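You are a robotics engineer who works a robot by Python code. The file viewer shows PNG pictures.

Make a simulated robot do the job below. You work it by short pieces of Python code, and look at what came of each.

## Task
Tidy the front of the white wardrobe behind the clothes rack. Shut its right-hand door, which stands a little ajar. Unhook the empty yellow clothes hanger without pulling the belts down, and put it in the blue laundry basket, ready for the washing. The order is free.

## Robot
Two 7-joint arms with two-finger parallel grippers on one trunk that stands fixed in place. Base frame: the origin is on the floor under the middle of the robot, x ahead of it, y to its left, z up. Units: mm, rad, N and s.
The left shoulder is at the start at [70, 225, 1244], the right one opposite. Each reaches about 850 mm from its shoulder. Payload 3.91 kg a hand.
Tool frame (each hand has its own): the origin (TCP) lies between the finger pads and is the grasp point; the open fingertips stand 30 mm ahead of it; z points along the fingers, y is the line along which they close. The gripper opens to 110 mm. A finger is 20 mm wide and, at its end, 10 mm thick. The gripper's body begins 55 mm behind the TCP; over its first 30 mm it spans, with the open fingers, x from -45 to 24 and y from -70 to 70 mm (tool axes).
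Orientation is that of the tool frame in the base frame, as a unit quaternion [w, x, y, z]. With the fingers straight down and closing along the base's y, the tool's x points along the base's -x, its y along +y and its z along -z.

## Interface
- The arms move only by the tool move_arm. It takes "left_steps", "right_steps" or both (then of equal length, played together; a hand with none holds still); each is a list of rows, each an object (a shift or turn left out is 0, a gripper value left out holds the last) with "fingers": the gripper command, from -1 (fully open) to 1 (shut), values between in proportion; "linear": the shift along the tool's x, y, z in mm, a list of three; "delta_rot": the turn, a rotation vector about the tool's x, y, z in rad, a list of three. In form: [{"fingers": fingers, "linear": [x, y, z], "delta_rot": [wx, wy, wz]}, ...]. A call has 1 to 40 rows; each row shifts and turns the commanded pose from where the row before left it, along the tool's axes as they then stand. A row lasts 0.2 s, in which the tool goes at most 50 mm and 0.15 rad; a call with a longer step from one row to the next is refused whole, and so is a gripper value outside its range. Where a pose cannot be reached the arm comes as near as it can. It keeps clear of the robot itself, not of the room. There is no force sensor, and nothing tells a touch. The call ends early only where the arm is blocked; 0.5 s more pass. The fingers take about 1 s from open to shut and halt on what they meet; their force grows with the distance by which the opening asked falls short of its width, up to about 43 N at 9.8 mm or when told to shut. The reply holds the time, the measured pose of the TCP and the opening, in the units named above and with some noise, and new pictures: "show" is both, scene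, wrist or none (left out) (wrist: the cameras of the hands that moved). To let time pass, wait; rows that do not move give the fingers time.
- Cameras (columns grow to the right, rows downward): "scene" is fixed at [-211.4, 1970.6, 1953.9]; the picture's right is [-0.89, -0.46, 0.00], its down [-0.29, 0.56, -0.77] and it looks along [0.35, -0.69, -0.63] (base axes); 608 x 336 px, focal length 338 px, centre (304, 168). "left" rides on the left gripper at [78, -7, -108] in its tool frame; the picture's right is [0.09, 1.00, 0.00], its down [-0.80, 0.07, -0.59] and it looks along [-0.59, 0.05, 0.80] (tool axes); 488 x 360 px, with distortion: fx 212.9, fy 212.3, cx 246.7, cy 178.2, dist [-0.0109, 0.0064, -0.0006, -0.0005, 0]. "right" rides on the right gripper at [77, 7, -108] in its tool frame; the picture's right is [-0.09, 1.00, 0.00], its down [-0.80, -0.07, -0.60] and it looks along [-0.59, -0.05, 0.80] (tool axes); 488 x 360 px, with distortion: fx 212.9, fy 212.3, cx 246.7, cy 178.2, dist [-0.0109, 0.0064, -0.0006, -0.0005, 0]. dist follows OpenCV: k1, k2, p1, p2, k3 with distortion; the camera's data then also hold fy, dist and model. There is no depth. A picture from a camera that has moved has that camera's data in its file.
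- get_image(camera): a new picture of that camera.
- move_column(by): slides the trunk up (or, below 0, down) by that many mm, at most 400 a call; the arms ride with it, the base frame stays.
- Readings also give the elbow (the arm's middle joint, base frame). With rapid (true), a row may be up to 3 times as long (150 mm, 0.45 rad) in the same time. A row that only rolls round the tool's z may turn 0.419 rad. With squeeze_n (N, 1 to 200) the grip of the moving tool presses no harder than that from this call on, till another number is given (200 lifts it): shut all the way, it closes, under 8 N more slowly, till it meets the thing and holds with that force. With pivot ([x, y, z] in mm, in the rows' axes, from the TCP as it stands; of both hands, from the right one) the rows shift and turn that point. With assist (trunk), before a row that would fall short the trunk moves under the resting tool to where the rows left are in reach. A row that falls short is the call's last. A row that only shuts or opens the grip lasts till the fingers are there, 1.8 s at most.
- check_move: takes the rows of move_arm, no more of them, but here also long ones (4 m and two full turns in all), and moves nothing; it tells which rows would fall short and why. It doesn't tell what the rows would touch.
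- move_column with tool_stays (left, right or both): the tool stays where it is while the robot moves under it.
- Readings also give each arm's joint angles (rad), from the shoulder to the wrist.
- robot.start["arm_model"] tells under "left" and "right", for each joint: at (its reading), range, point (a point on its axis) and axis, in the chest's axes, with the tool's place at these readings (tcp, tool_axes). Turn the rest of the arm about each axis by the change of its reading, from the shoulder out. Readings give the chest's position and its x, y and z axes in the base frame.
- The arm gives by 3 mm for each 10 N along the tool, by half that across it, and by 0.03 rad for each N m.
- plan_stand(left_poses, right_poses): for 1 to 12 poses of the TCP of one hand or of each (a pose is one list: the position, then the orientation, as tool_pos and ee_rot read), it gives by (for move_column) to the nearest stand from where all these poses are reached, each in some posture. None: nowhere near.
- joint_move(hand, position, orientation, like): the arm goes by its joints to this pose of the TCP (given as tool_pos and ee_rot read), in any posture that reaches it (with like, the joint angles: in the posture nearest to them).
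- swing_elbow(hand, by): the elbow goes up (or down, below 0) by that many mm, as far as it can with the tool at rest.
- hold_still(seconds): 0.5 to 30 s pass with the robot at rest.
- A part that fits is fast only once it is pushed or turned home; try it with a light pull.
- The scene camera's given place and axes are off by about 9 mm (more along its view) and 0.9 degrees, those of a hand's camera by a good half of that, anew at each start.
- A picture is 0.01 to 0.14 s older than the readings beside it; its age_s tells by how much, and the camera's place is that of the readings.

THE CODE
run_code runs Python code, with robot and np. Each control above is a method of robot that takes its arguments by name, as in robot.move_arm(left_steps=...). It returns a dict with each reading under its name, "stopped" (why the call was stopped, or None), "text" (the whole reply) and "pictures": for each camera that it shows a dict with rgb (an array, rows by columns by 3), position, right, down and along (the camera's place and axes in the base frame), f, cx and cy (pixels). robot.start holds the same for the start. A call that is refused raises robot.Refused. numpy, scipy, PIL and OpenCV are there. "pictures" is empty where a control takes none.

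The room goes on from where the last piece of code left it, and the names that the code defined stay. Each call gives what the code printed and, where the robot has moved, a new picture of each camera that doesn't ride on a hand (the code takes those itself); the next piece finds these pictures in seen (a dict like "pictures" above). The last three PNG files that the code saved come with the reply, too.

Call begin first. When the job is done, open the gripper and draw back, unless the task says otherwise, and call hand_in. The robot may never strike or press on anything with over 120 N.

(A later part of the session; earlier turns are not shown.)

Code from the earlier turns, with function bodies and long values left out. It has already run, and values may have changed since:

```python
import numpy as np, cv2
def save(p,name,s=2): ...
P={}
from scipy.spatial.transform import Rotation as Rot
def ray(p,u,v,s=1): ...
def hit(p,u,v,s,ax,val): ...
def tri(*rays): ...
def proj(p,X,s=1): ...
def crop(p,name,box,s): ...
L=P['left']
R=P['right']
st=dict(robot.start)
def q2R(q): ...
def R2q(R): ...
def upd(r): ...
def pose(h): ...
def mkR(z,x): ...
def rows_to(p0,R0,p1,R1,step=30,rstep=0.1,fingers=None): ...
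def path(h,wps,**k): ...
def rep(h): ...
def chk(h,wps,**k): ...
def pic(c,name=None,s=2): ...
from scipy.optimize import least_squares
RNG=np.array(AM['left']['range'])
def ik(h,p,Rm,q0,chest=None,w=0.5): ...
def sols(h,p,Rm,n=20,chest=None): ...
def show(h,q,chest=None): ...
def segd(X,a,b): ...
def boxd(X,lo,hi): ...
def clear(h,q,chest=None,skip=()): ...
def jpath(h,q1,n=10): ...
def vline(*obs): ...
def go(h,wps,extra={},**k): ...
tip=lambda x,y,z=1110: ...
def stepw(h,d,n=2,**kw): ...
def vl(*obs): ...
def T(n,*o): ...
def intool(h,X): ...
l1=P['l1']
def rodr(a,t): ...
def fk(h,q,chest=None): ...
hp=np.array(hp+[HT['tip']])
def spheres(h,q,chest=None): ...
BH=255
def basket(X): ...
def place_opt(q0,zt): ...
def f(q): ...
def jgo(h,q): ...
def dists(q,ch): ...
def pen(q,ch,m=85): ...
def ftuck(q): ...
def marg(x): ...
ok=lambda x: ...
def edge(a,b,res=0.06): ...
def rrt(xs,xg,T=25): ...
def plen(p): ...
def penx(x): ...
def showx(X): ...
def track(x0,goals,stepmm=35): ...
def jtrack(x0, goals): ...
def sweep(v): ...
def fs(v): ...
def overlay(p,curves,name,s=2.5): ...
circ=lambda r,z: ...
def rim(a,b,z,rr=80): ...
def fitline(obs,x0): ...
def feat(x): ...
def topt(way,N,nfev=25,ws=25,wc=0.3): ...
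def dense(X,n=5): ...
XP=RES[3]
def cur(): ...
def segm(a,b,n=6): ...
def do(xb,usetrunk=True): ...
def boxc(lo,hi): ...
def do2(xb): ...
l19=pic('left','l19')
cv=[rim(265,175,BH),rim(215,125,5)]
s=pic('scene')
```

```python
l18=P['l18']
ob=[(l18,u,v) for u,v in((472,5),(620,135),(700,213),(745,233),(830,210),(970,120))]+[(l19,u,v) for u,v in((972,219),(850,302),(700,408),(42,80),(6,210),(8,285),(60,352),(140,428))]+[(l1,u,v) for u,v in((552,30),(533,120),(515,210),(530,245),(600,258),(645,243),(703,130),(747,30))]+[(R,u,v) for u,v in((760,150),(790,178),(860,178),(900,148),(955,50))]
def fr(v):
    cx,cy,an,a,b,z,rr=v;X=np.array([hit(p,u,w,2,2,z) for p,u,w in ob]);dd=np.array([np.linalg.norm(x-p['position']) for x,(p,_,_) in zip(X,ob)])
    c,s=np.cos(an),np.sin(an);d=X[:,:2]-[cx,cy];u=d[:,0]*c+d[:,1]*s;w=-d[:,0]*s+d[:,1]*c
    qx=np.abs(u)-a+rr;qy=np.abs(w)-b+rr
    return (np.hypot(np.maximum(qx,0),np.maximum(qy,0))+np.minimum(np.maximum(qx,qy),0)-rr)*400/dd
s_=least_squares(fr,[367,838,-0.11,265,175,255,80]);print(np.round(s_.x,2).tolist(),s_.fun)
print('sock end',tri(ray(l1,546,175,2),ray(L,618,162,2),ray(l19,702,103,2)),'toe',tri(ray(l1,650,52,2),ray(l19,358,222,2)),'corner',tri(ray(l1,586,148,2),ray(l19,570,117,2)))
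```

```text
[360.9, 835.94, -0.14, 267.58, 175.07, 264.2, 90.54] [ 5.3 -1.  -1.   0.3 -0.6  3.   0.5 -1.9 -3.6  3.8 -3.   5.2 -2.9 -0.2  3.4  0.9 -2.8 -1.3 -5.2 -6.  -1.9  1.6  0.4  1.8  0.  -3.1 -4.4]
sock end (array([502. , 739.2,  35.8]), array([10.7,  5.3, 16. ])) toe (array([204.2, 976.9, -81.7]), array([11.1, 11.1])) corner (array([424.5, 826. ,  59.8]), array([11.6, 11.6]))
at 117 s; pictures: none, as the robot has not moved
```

```python
BC=np.array([361,836.]);BA=-0.14;BH=265
CH=[2,2,512]
def place_opt(q0):
    def f(q):
        pts,t,T_,_=fk('left',q,CH);X,r,nm=spheres('left',q,CH)
        hc=t+T_@hp.mean(0)
        res=[(hc[2]-35)*0.4,(hc[0]-330)*0.05,(hc[1]-835)*0.05]+list(25*T_[:2,2])
        res+=list(np.maximum(0,20-(basket(X)-r))[:40]*1.5)+list(np.maximum(0,25-(basket(X)-r))[40:])+list(np.maximum(0,30-(X[:,2]-r)))
        res+=list(200*np.maximum(0,0.15-np.minimum(q-RNG[:,0],RNG[:,1]-q)))+[200*max(0,0.35-q[3])]
        return np.array(res)
    s=least_squares(f,q0,bounds=(RNG[:,0],RNG[:,1]),max_nfev=80);return s.x,s.cost
cand=[]
for q7 in (-2.8,-2.2,-1.6,-0.8,0):
    q,c=place_opt(np.array([0.58,1.22,-0.87,0.35,-0.89,0.1,q7]));cand.append(q)
    pts,t,T_,_=fk('left',q,CH);show('left',q,CH);Hh=t+hp@T_.T;print('    ',round(c),t.round(),np.round(T_[:,2],2).tolist(),Hh.mean(0).round(),Hh[:,2].min().round(),Hh[:,2].max().round(),clear('left',q,CH))
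```

```text
[0.69, 1.27, -1.34, 0.35, -0.84, 0.35, -2.85] elb [141. 505. 431.] w5 [254. 744. 322.] w6 [242. 780. 257.] marg 0.15
     93 [256. 827.  74.] [0.08, 0.24, -0.97] [291. 844.  64.] 44.0 86.0 [(18, 'basket', 'fore'), (178, 'base', 'upper'), (243, 'mid', 'upper')]
[0.69, 1.24, -1.2, 0.35, -0.88, 0.22, -1.52] elb [147. 503. 428.] w5 [269. 740. 325.] w6 [263. 771. 257.] marg 0.31
     129 [278. 822.  75.] [0.08, 0.27, -0.96] [271. 862.  68.] 33.0 94.0 [(19, 'basket', 'fore'), (177, 'base', 'upper'), (244, 'mid', 'upper')]
[0.69, 1.24, -1.2, 0.35, -0.88, 0.22, -1.52] elb [147. 503. 428.] w5 [269. 740. 325.] w6 [263. 771. 257.] marg 0.31
     129 [278. 822.  75.] [0.08, 0.27, -0.96] [271. 862.  68.] 33.0 94.0 [(19, 'basket', 'fore'), (177, 'base', 'upper'), (244, 'mid', 'upper')]
[0.9, 1.22, -1.64, 0.35, -0.74, 0.45, 0.13] elb [163. 500. 435.] w5 [291. 731. 327.] w6 [284. 775. 266.] marg 0.31
     92 [315. 821.  84.] [0.16, 0.24, -0.96] [282. 824.  62.] 32.0 93.0 [(19, 'basket', 'fore'), (180, 'base', 'upper'), (243, 'mid', 'upper')]
[0.9, 1.22, -1.64, 0.35, -0.74, 0.45, 0.13] elb [163. 500. 435.] w5 [291. 731. 327.] w6 [284. 775. 266.] marg 0.31
     92 [315. 821.  84.] [0.16, 0.24, -0.96] [282. 824.  62.] 32.0 93.0 [(19, 'basket', 'fore'), (180, 'base', 'upper'), (243, 'mid', 'upper')]
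at 117 s; pictures: none, as the robot has not moved
```

```python
qf=cand[1];_,tf,Tf,_=fk('left',qf,CH)
q0=np.array(st['left_joint angles']);Q=[]
for z in (330,270,210,150,110):
    s=(330-z)/255
    tt=tf+[10*(1-s),0,0];tt[2]=z
    qq=q0*(1-s)+qf*s
    def f(q):
        pts,t,T_,_=fk('left',q,CH)
        return np.r_[t-tt,100*Rot.from_matrix(T_.T@Tf).as_rotvec(),8*(q-qq),300*np.maximum(0,0.12-np.minimum(q-RNG[:,0],RNG[:,1]-q))]
    q=least_squares(f,qq).x;Q.append(q);show('left',q,CH);print('    ',fk('left',q,CH)[1].round(),clear('left',q,CH))
Q.append(qf)
MIN=np.array([50,25,35,35,35])
for q in Q[:4]:
    if not do2(np.r_[q,512/300]):print('halt');break
l20=pic('left','l20');s=pic('scene');crop(s,'a.png',(240,150,400,320),5)
```

```text
[0.49, 1.72, -0.49, 0.84, -1.35, -0.05, -1.53] elb [ 68. 523. 551.] w5 [252. 739. 579.] w6 [264. 761. 508.] marg 0.12
     [286. 821. 329.] [(71, 'basket', 'hanger'), (187, 'mid', 'upper'), (197, 'base', 'upper')]
[0.96, 1.59, -0.93, 0.73, -1.33, -0.14, -1.61] elb [ 84. 525. 516.] w5 [255. 754. 524.] w6 [269. 769. 452.] marg 0.14
     [285. 822. 270.] [(59, 'basket', 'hanger'), (197, 'base', 'upper'), (208, 'mid', 'upper')]
[0.84, 1.56, -1.07, 0.73, -1.16, 0.03, -1.52] elb [ 91. 525. 505.] w5 [264. 749. 464.] w6 [268. 770. 392.] marg 0.31
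     [283. 822. 210.] [(47, 'basket', 'hanger'), (196, 'base', 'upper'), (214, 'mid', 'upper')]
[0.73, 1.47, -1.13, 0.65, -1.01, 0.12, -1.47] elb [107. 522. 482.] w5 [267. 745. 403.] w6 [266. 771. 332.] marg 0.46
     [281. 823. 150.] [(36, 'basket', 'hanger'), (192, 'base', 'upper'), (225, 'mid', 'upper')]
[0.68, 1.37, -1.15, 0.53, -0.94, 0.16, -1.48] elb [124. 516. 457.] w5 [268. 743. 362.] w6 [265. 772. 292.] marg 0.5
     [279. 823. 110.] [(29, 'basket', 'hanger'), (187, 'base', 'upper'), (235, 'mid', 'upper')]
tcp [288. 822. 330.] chest 508.5 w 6.9 dq 0.03 plan [162.  45. 346. 317. 230.] now [186.  70. 356. 317. 230.]
tcp [284. 822. 265.] chest 511.6 w 6.9 dq 0.27 plan [186.  57. 356. 317. 229.] now [197.  59. 361. 317. 230.]
   elbow off by 8
tcp [283. 822. 209.] chest 511.6 w 6.9 dq 0.25 plan [196.  47. 361. 317. 230.] now [196.  46. 360. 317. 230.]
   elbow off by 10
tcp [280. 821. 149.] chest 511.5 w 6.9 dq 0.2 plan [192.  36. 358. 317. 229.] now [192.  36. 359. 317. 230.]
   elbow off by 8
at 123 s; pictures: scene, l20.png, a.png
```

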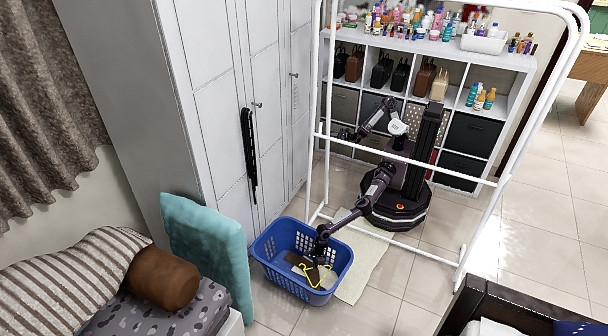

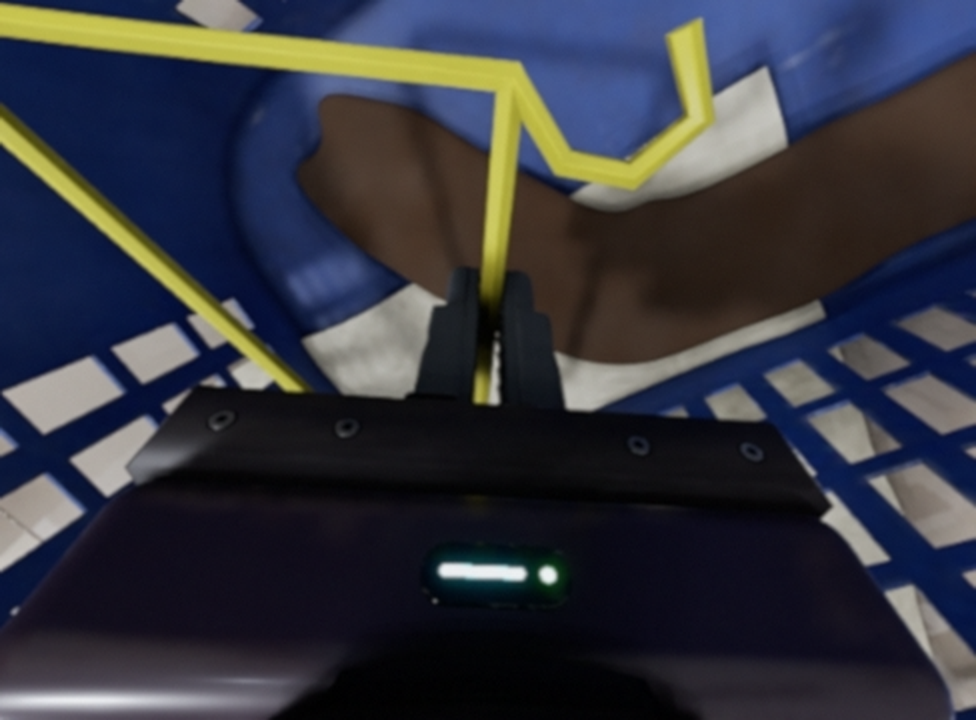

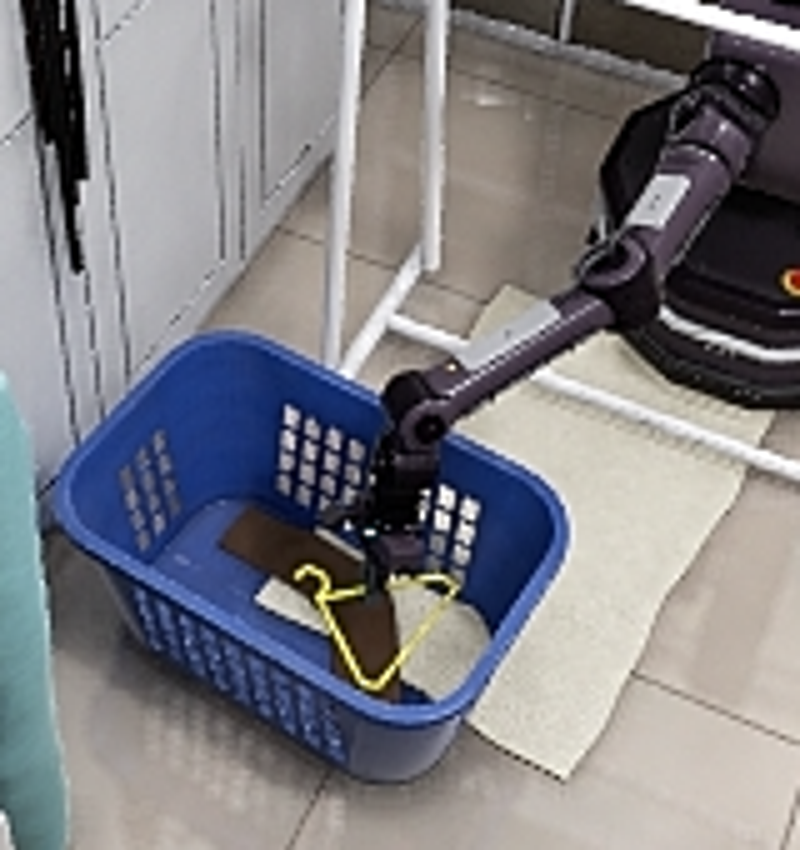

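```python
print('corner',tri(ray(l19,570,117,2),ray(l20,767,67,2)),'c2',tri(ray(l19,376,333,2),ray(l20,302,338,2)),'toe',tri(ray(l19,352,235,2),ray(l20,298,172,2)),'c3',tri(ray(l19,425,283,2),ray(l20,413,284,2)))
MIN=np.array([50,14,35,35,35])
for q in Q[4:]:
    if not do2(np.r_[q,512/300]):print('halt');break
rep('left');p_,R_=pose('left');Hh=p_+hp@R_.T;print(Hh[:,2].min(),Hh[:,2].max())
l21=pic('left','l21');s=pic('scene');crop(s,'a.png',(240,150,400,320),5)
```

```text
corner (array([446.2, 835.5,   2.9]), array([1., 1.])) c2 (array([144.3, 867.5,  27. ]), array([0.7, 0.7])) toe (array([235.8, 923.9,  81.6]), array([3.2, 3.2])) c3 (array([228.6, 853.6,  31.3]), array([0.2, 0.2]))
tcp [278. 822. 110.] chest 511.9 w 6.9 dq 0.07 plan [186.  28. 354. 317. 229.] now [188.  28. 355. 317. 229.]
tcp [277. 820.  75.] chest 511.9 w 6.9 dq 0.05 plan [177.  19. 347. 317. 229.] now [179.  21. 348. 317. 229.]
left tcp [277.1 820.1  74.6] z [0.07, 0.27, -0.96] x [0.65, 0.71, 0.25] w 6.9 q [0.644, 1.272, -1.143, 0.403, -0.881, 0.194, -1.513] elbow [139.3, 507.1, 431.5] chest [2.0, 0.7, 511.9] stopped None
33.52754904632347 93.59586512940962
at 126 s; pictures: scene, l21.png, a.png
```

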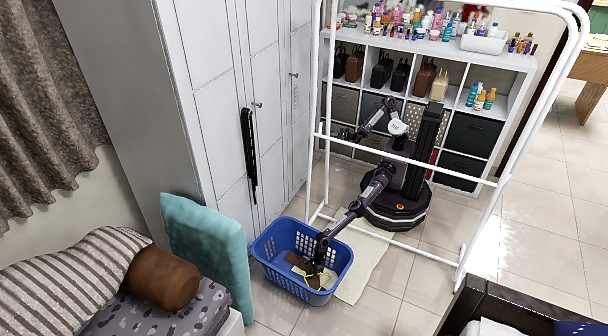

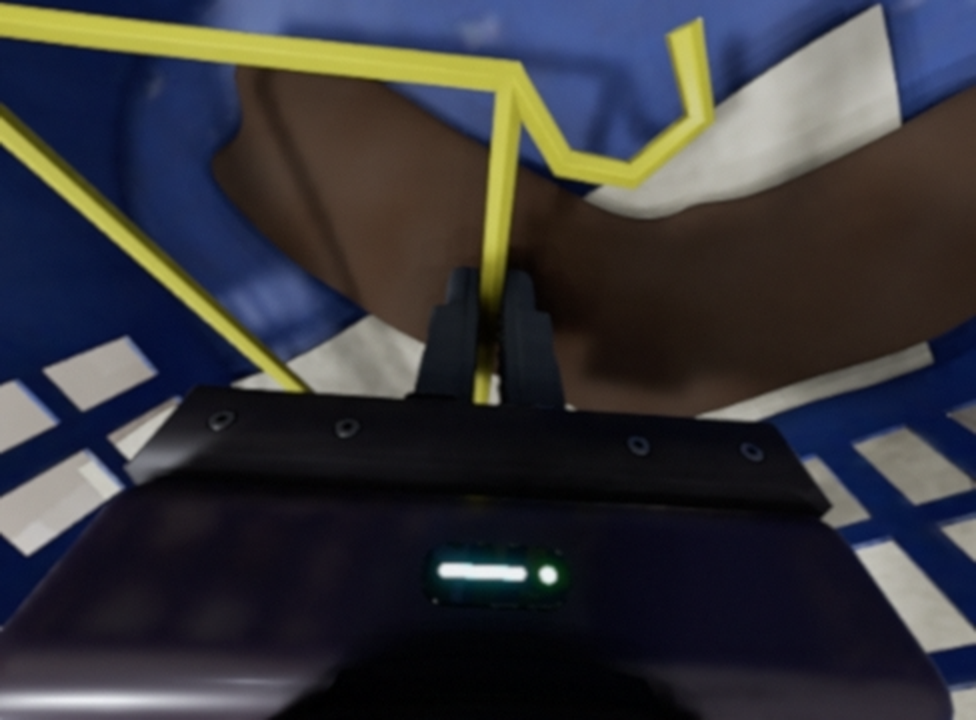

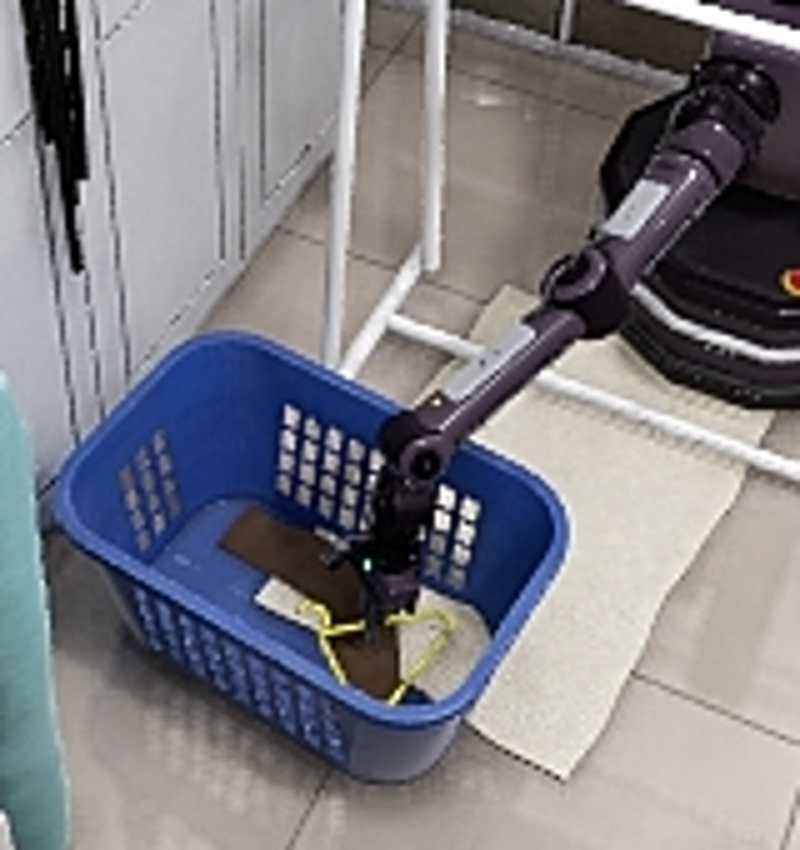

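```python
upd(robot.move_arm(left_steps=[{'fingers':0.3},{},{}]));upd(robot.hold_still(seconds=1));rep('left')
pic('left','l22');s=pic('scene');crop(s,'a.png',(240,150,400,320),5)
```

```text
left tcp [277.1 819.6  75.1] z [0.08, 0.27, -0.96] x [0.65, 0.71, 0.25] w 39.2 q [0.641, 1.278, -1.14, 0.412, -0.883, 0.192, -1.511] elbow [139.6, 507.8, 435.3] chest [2.0, 0.7, 511.9] stopped None
at 128 s; pictures: scene, l22.png, a.png
```

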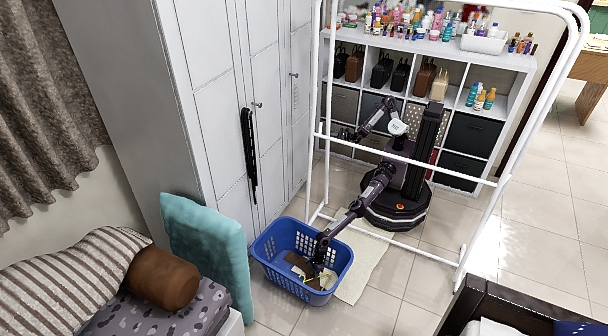

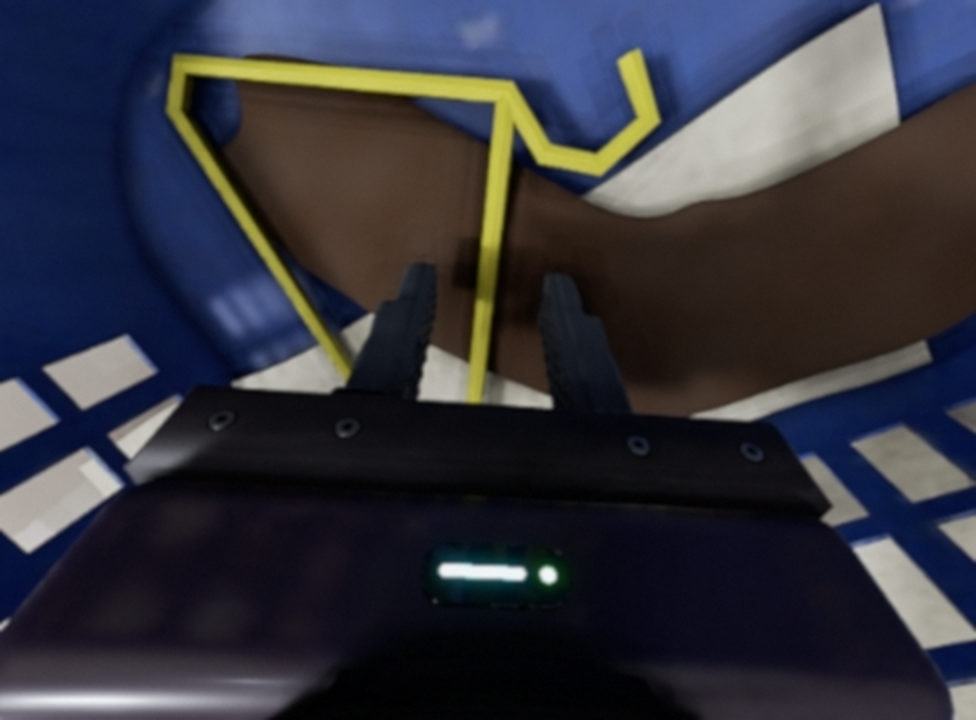

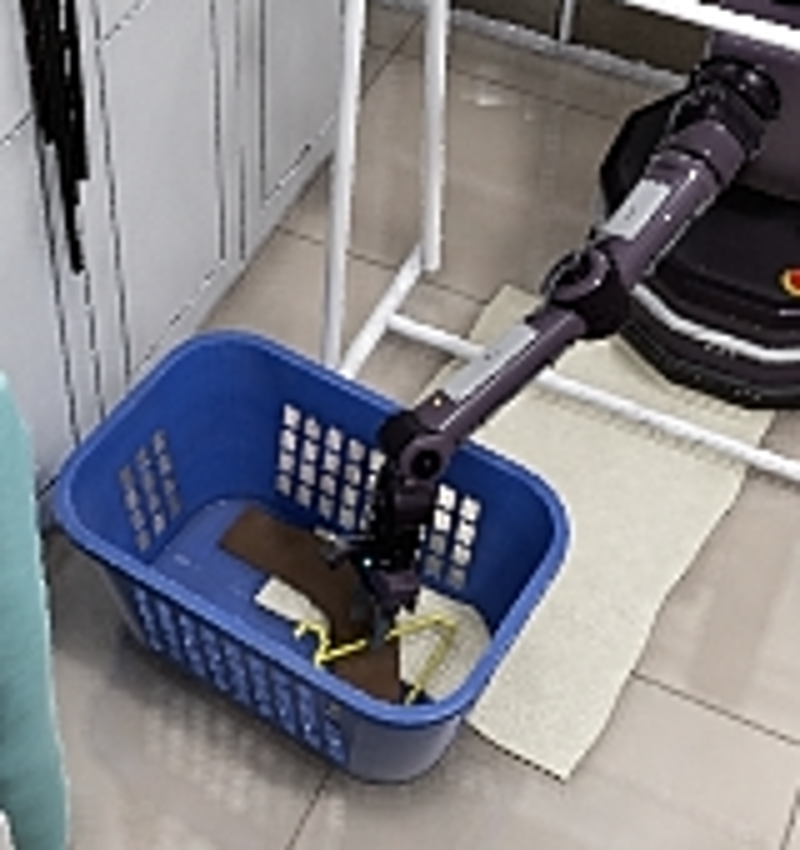

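```python
def do3(xb):
    try: do(xb)
    except robot.Refused as e: print('REFUSED',e);return False
    return not st['stopped'] and np.linalg.norm(fk('left',xb[:7])[1]-pose('left')[0])<15
okk=True
for x in [np.r_[q,512/300] for q in (Q[4],Q[3],Q[2],Q[0])]:
    if not do3(x):print('halt');okk=False;break
if okk:
    upd(robot.move_arm(left_steps=[{'fingers':-1},{}],right_steps=[{'fingers':-1},{}]))
    pic('left','l23')
    for i in (50,49,47,45):
        if not do3(XP[i]):print('halt',i);break
rep('left');rep('right');print(clear('right',st['right_joint angles']))
s=pic('scene','s_end',2.5);crop(s,'a.png',(220,50,400,320),4)
```

```text
tcp [279. 820. 110.] chest 511.8 w 39.2 dq 0.07 plan [179.  21. 348. 317. 229.] now [188.  28. 355. 317. 229.]
tcp [280. 820. 150.] chest 511.8 w 39.2 dq 0.08 plan [188.  28. 355. 317. 229.] now [193.  35. 358. 317. 230.]
tcp [283. 820. 211.] chest 511.8 w 39.2 dq 0.09 plan [193.  35. 358. 317. 230.] now [196.  46. 361. 317. 230.]
tcp [286. 818. 330.] chest 510.7 w 39.2 dq 0.07 plan [187.  46. 357. 317. 230.] now [183.  68. 355. 317. 230.]
tcp [314. 773. 358.] chest 542.0 w 110.1 dq 0.06 plan [163.  47. 348. 317. 230.] now [158.  60. 347. 317. 230.]
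tcp [335. 717. 376.] chest 554.4 w 110.1 dq 0.02 plan [145.  46. 340. 317. 229.] now [144.  58. 339. 317. 229.]
tcp [350. 599. 379.] chest 568.4 w 110.1 dq 0.02 plan [129.  41. 323. 317. 226.] now [128.  63. 322. 317. 226.]
tcp [350. 482. 374.] chest 576.1 w 110.1 dq 0.03 plan [108.  63. 308. 317. 222.] now [116.  95. 306. 317. 222.]
left tcp [349.7 482.5 373.8] z [0.21, -0.34, -0.92] x [-0.31, 0.87, -0.39] w 110.1 q [1.107, 1.887, -1.087, 1.85, -1.328, 0.487, 0.435] elbow [7.5, 517.2, 620.2] chest [1.0, 0.9, 576.1] stopped None
right tcp [560.3 -80.9 568.1] z [0.99, 0.12, -0.09] x [0.02, 0.44, 0.9] w 109.9 q [2.635, 0.319, -2.416, 2.224, -0.745, -0.902, -0.401] elbow [222.4, -307.2, 822.7] chest [1.0, 0.9, 576.1] stopped None
[(88, 'shelf', 'upper'), (142, 'ward', 'fing'), (225, 'upA', 'body')]
at 145 s; pictures: scene, l23.png, s_end.png, a.png
```

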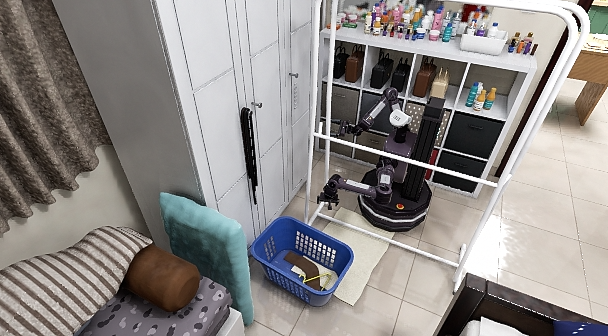

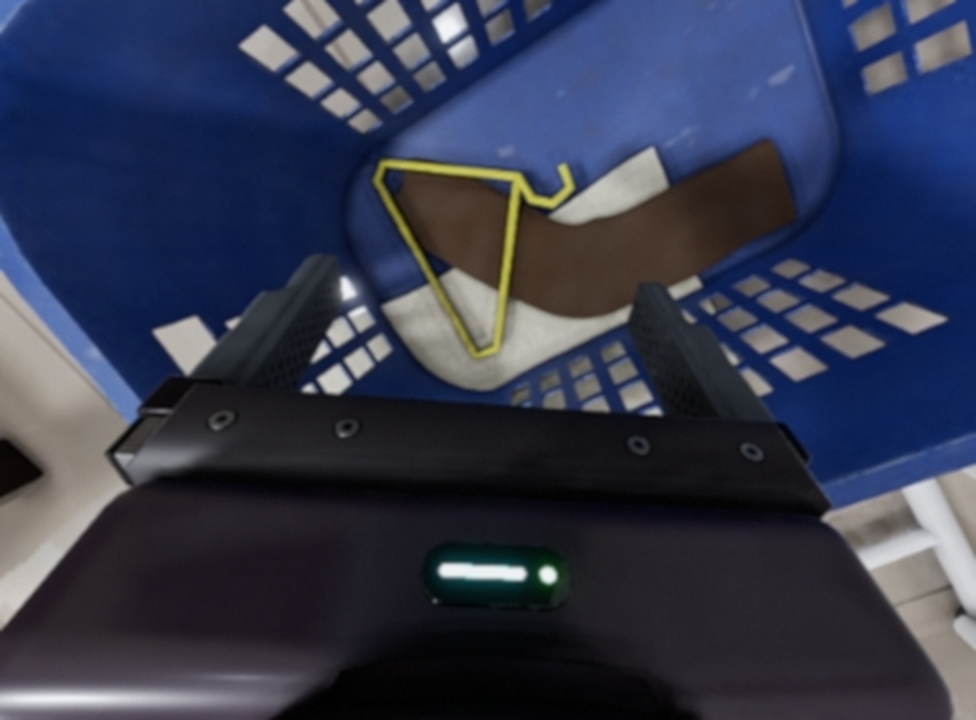

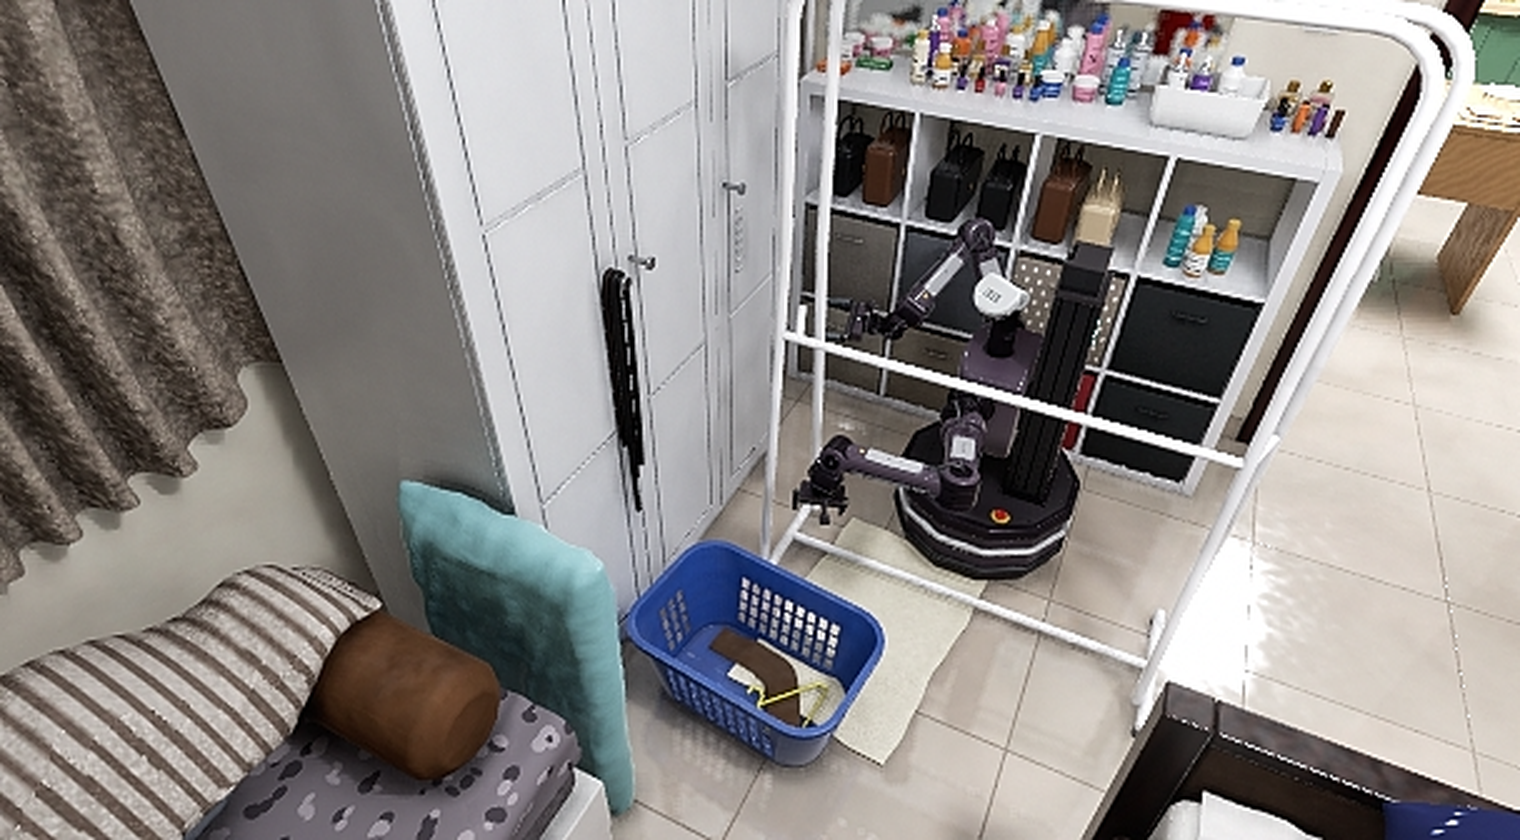

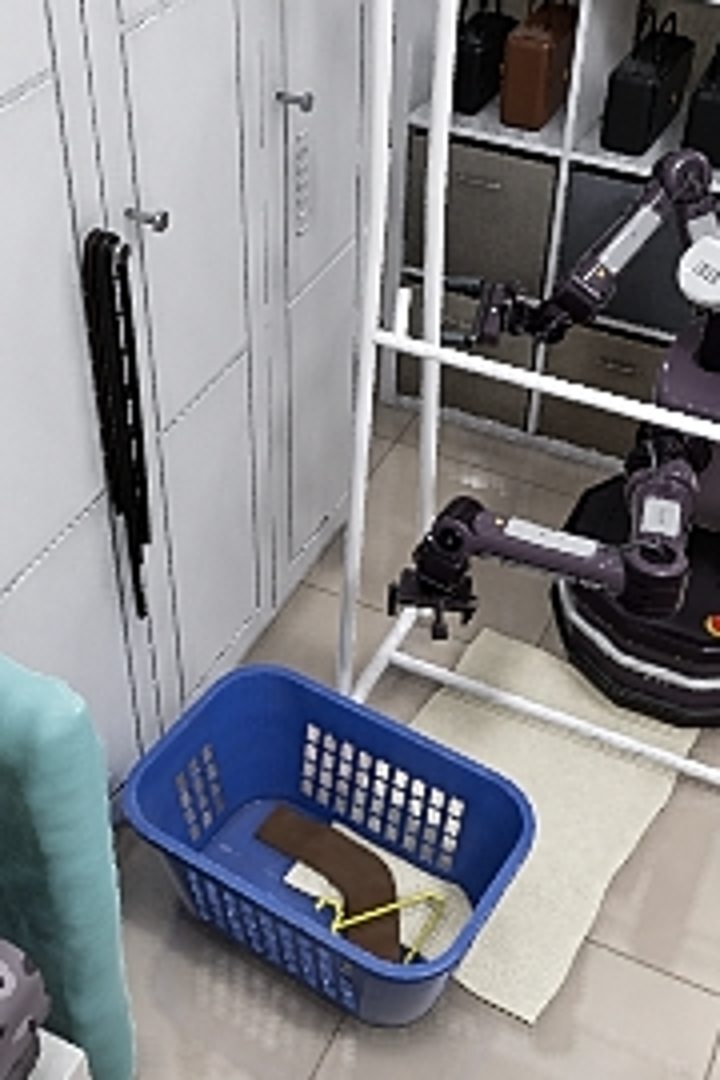

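Request:
hand_in()

```text
Handed in.
```

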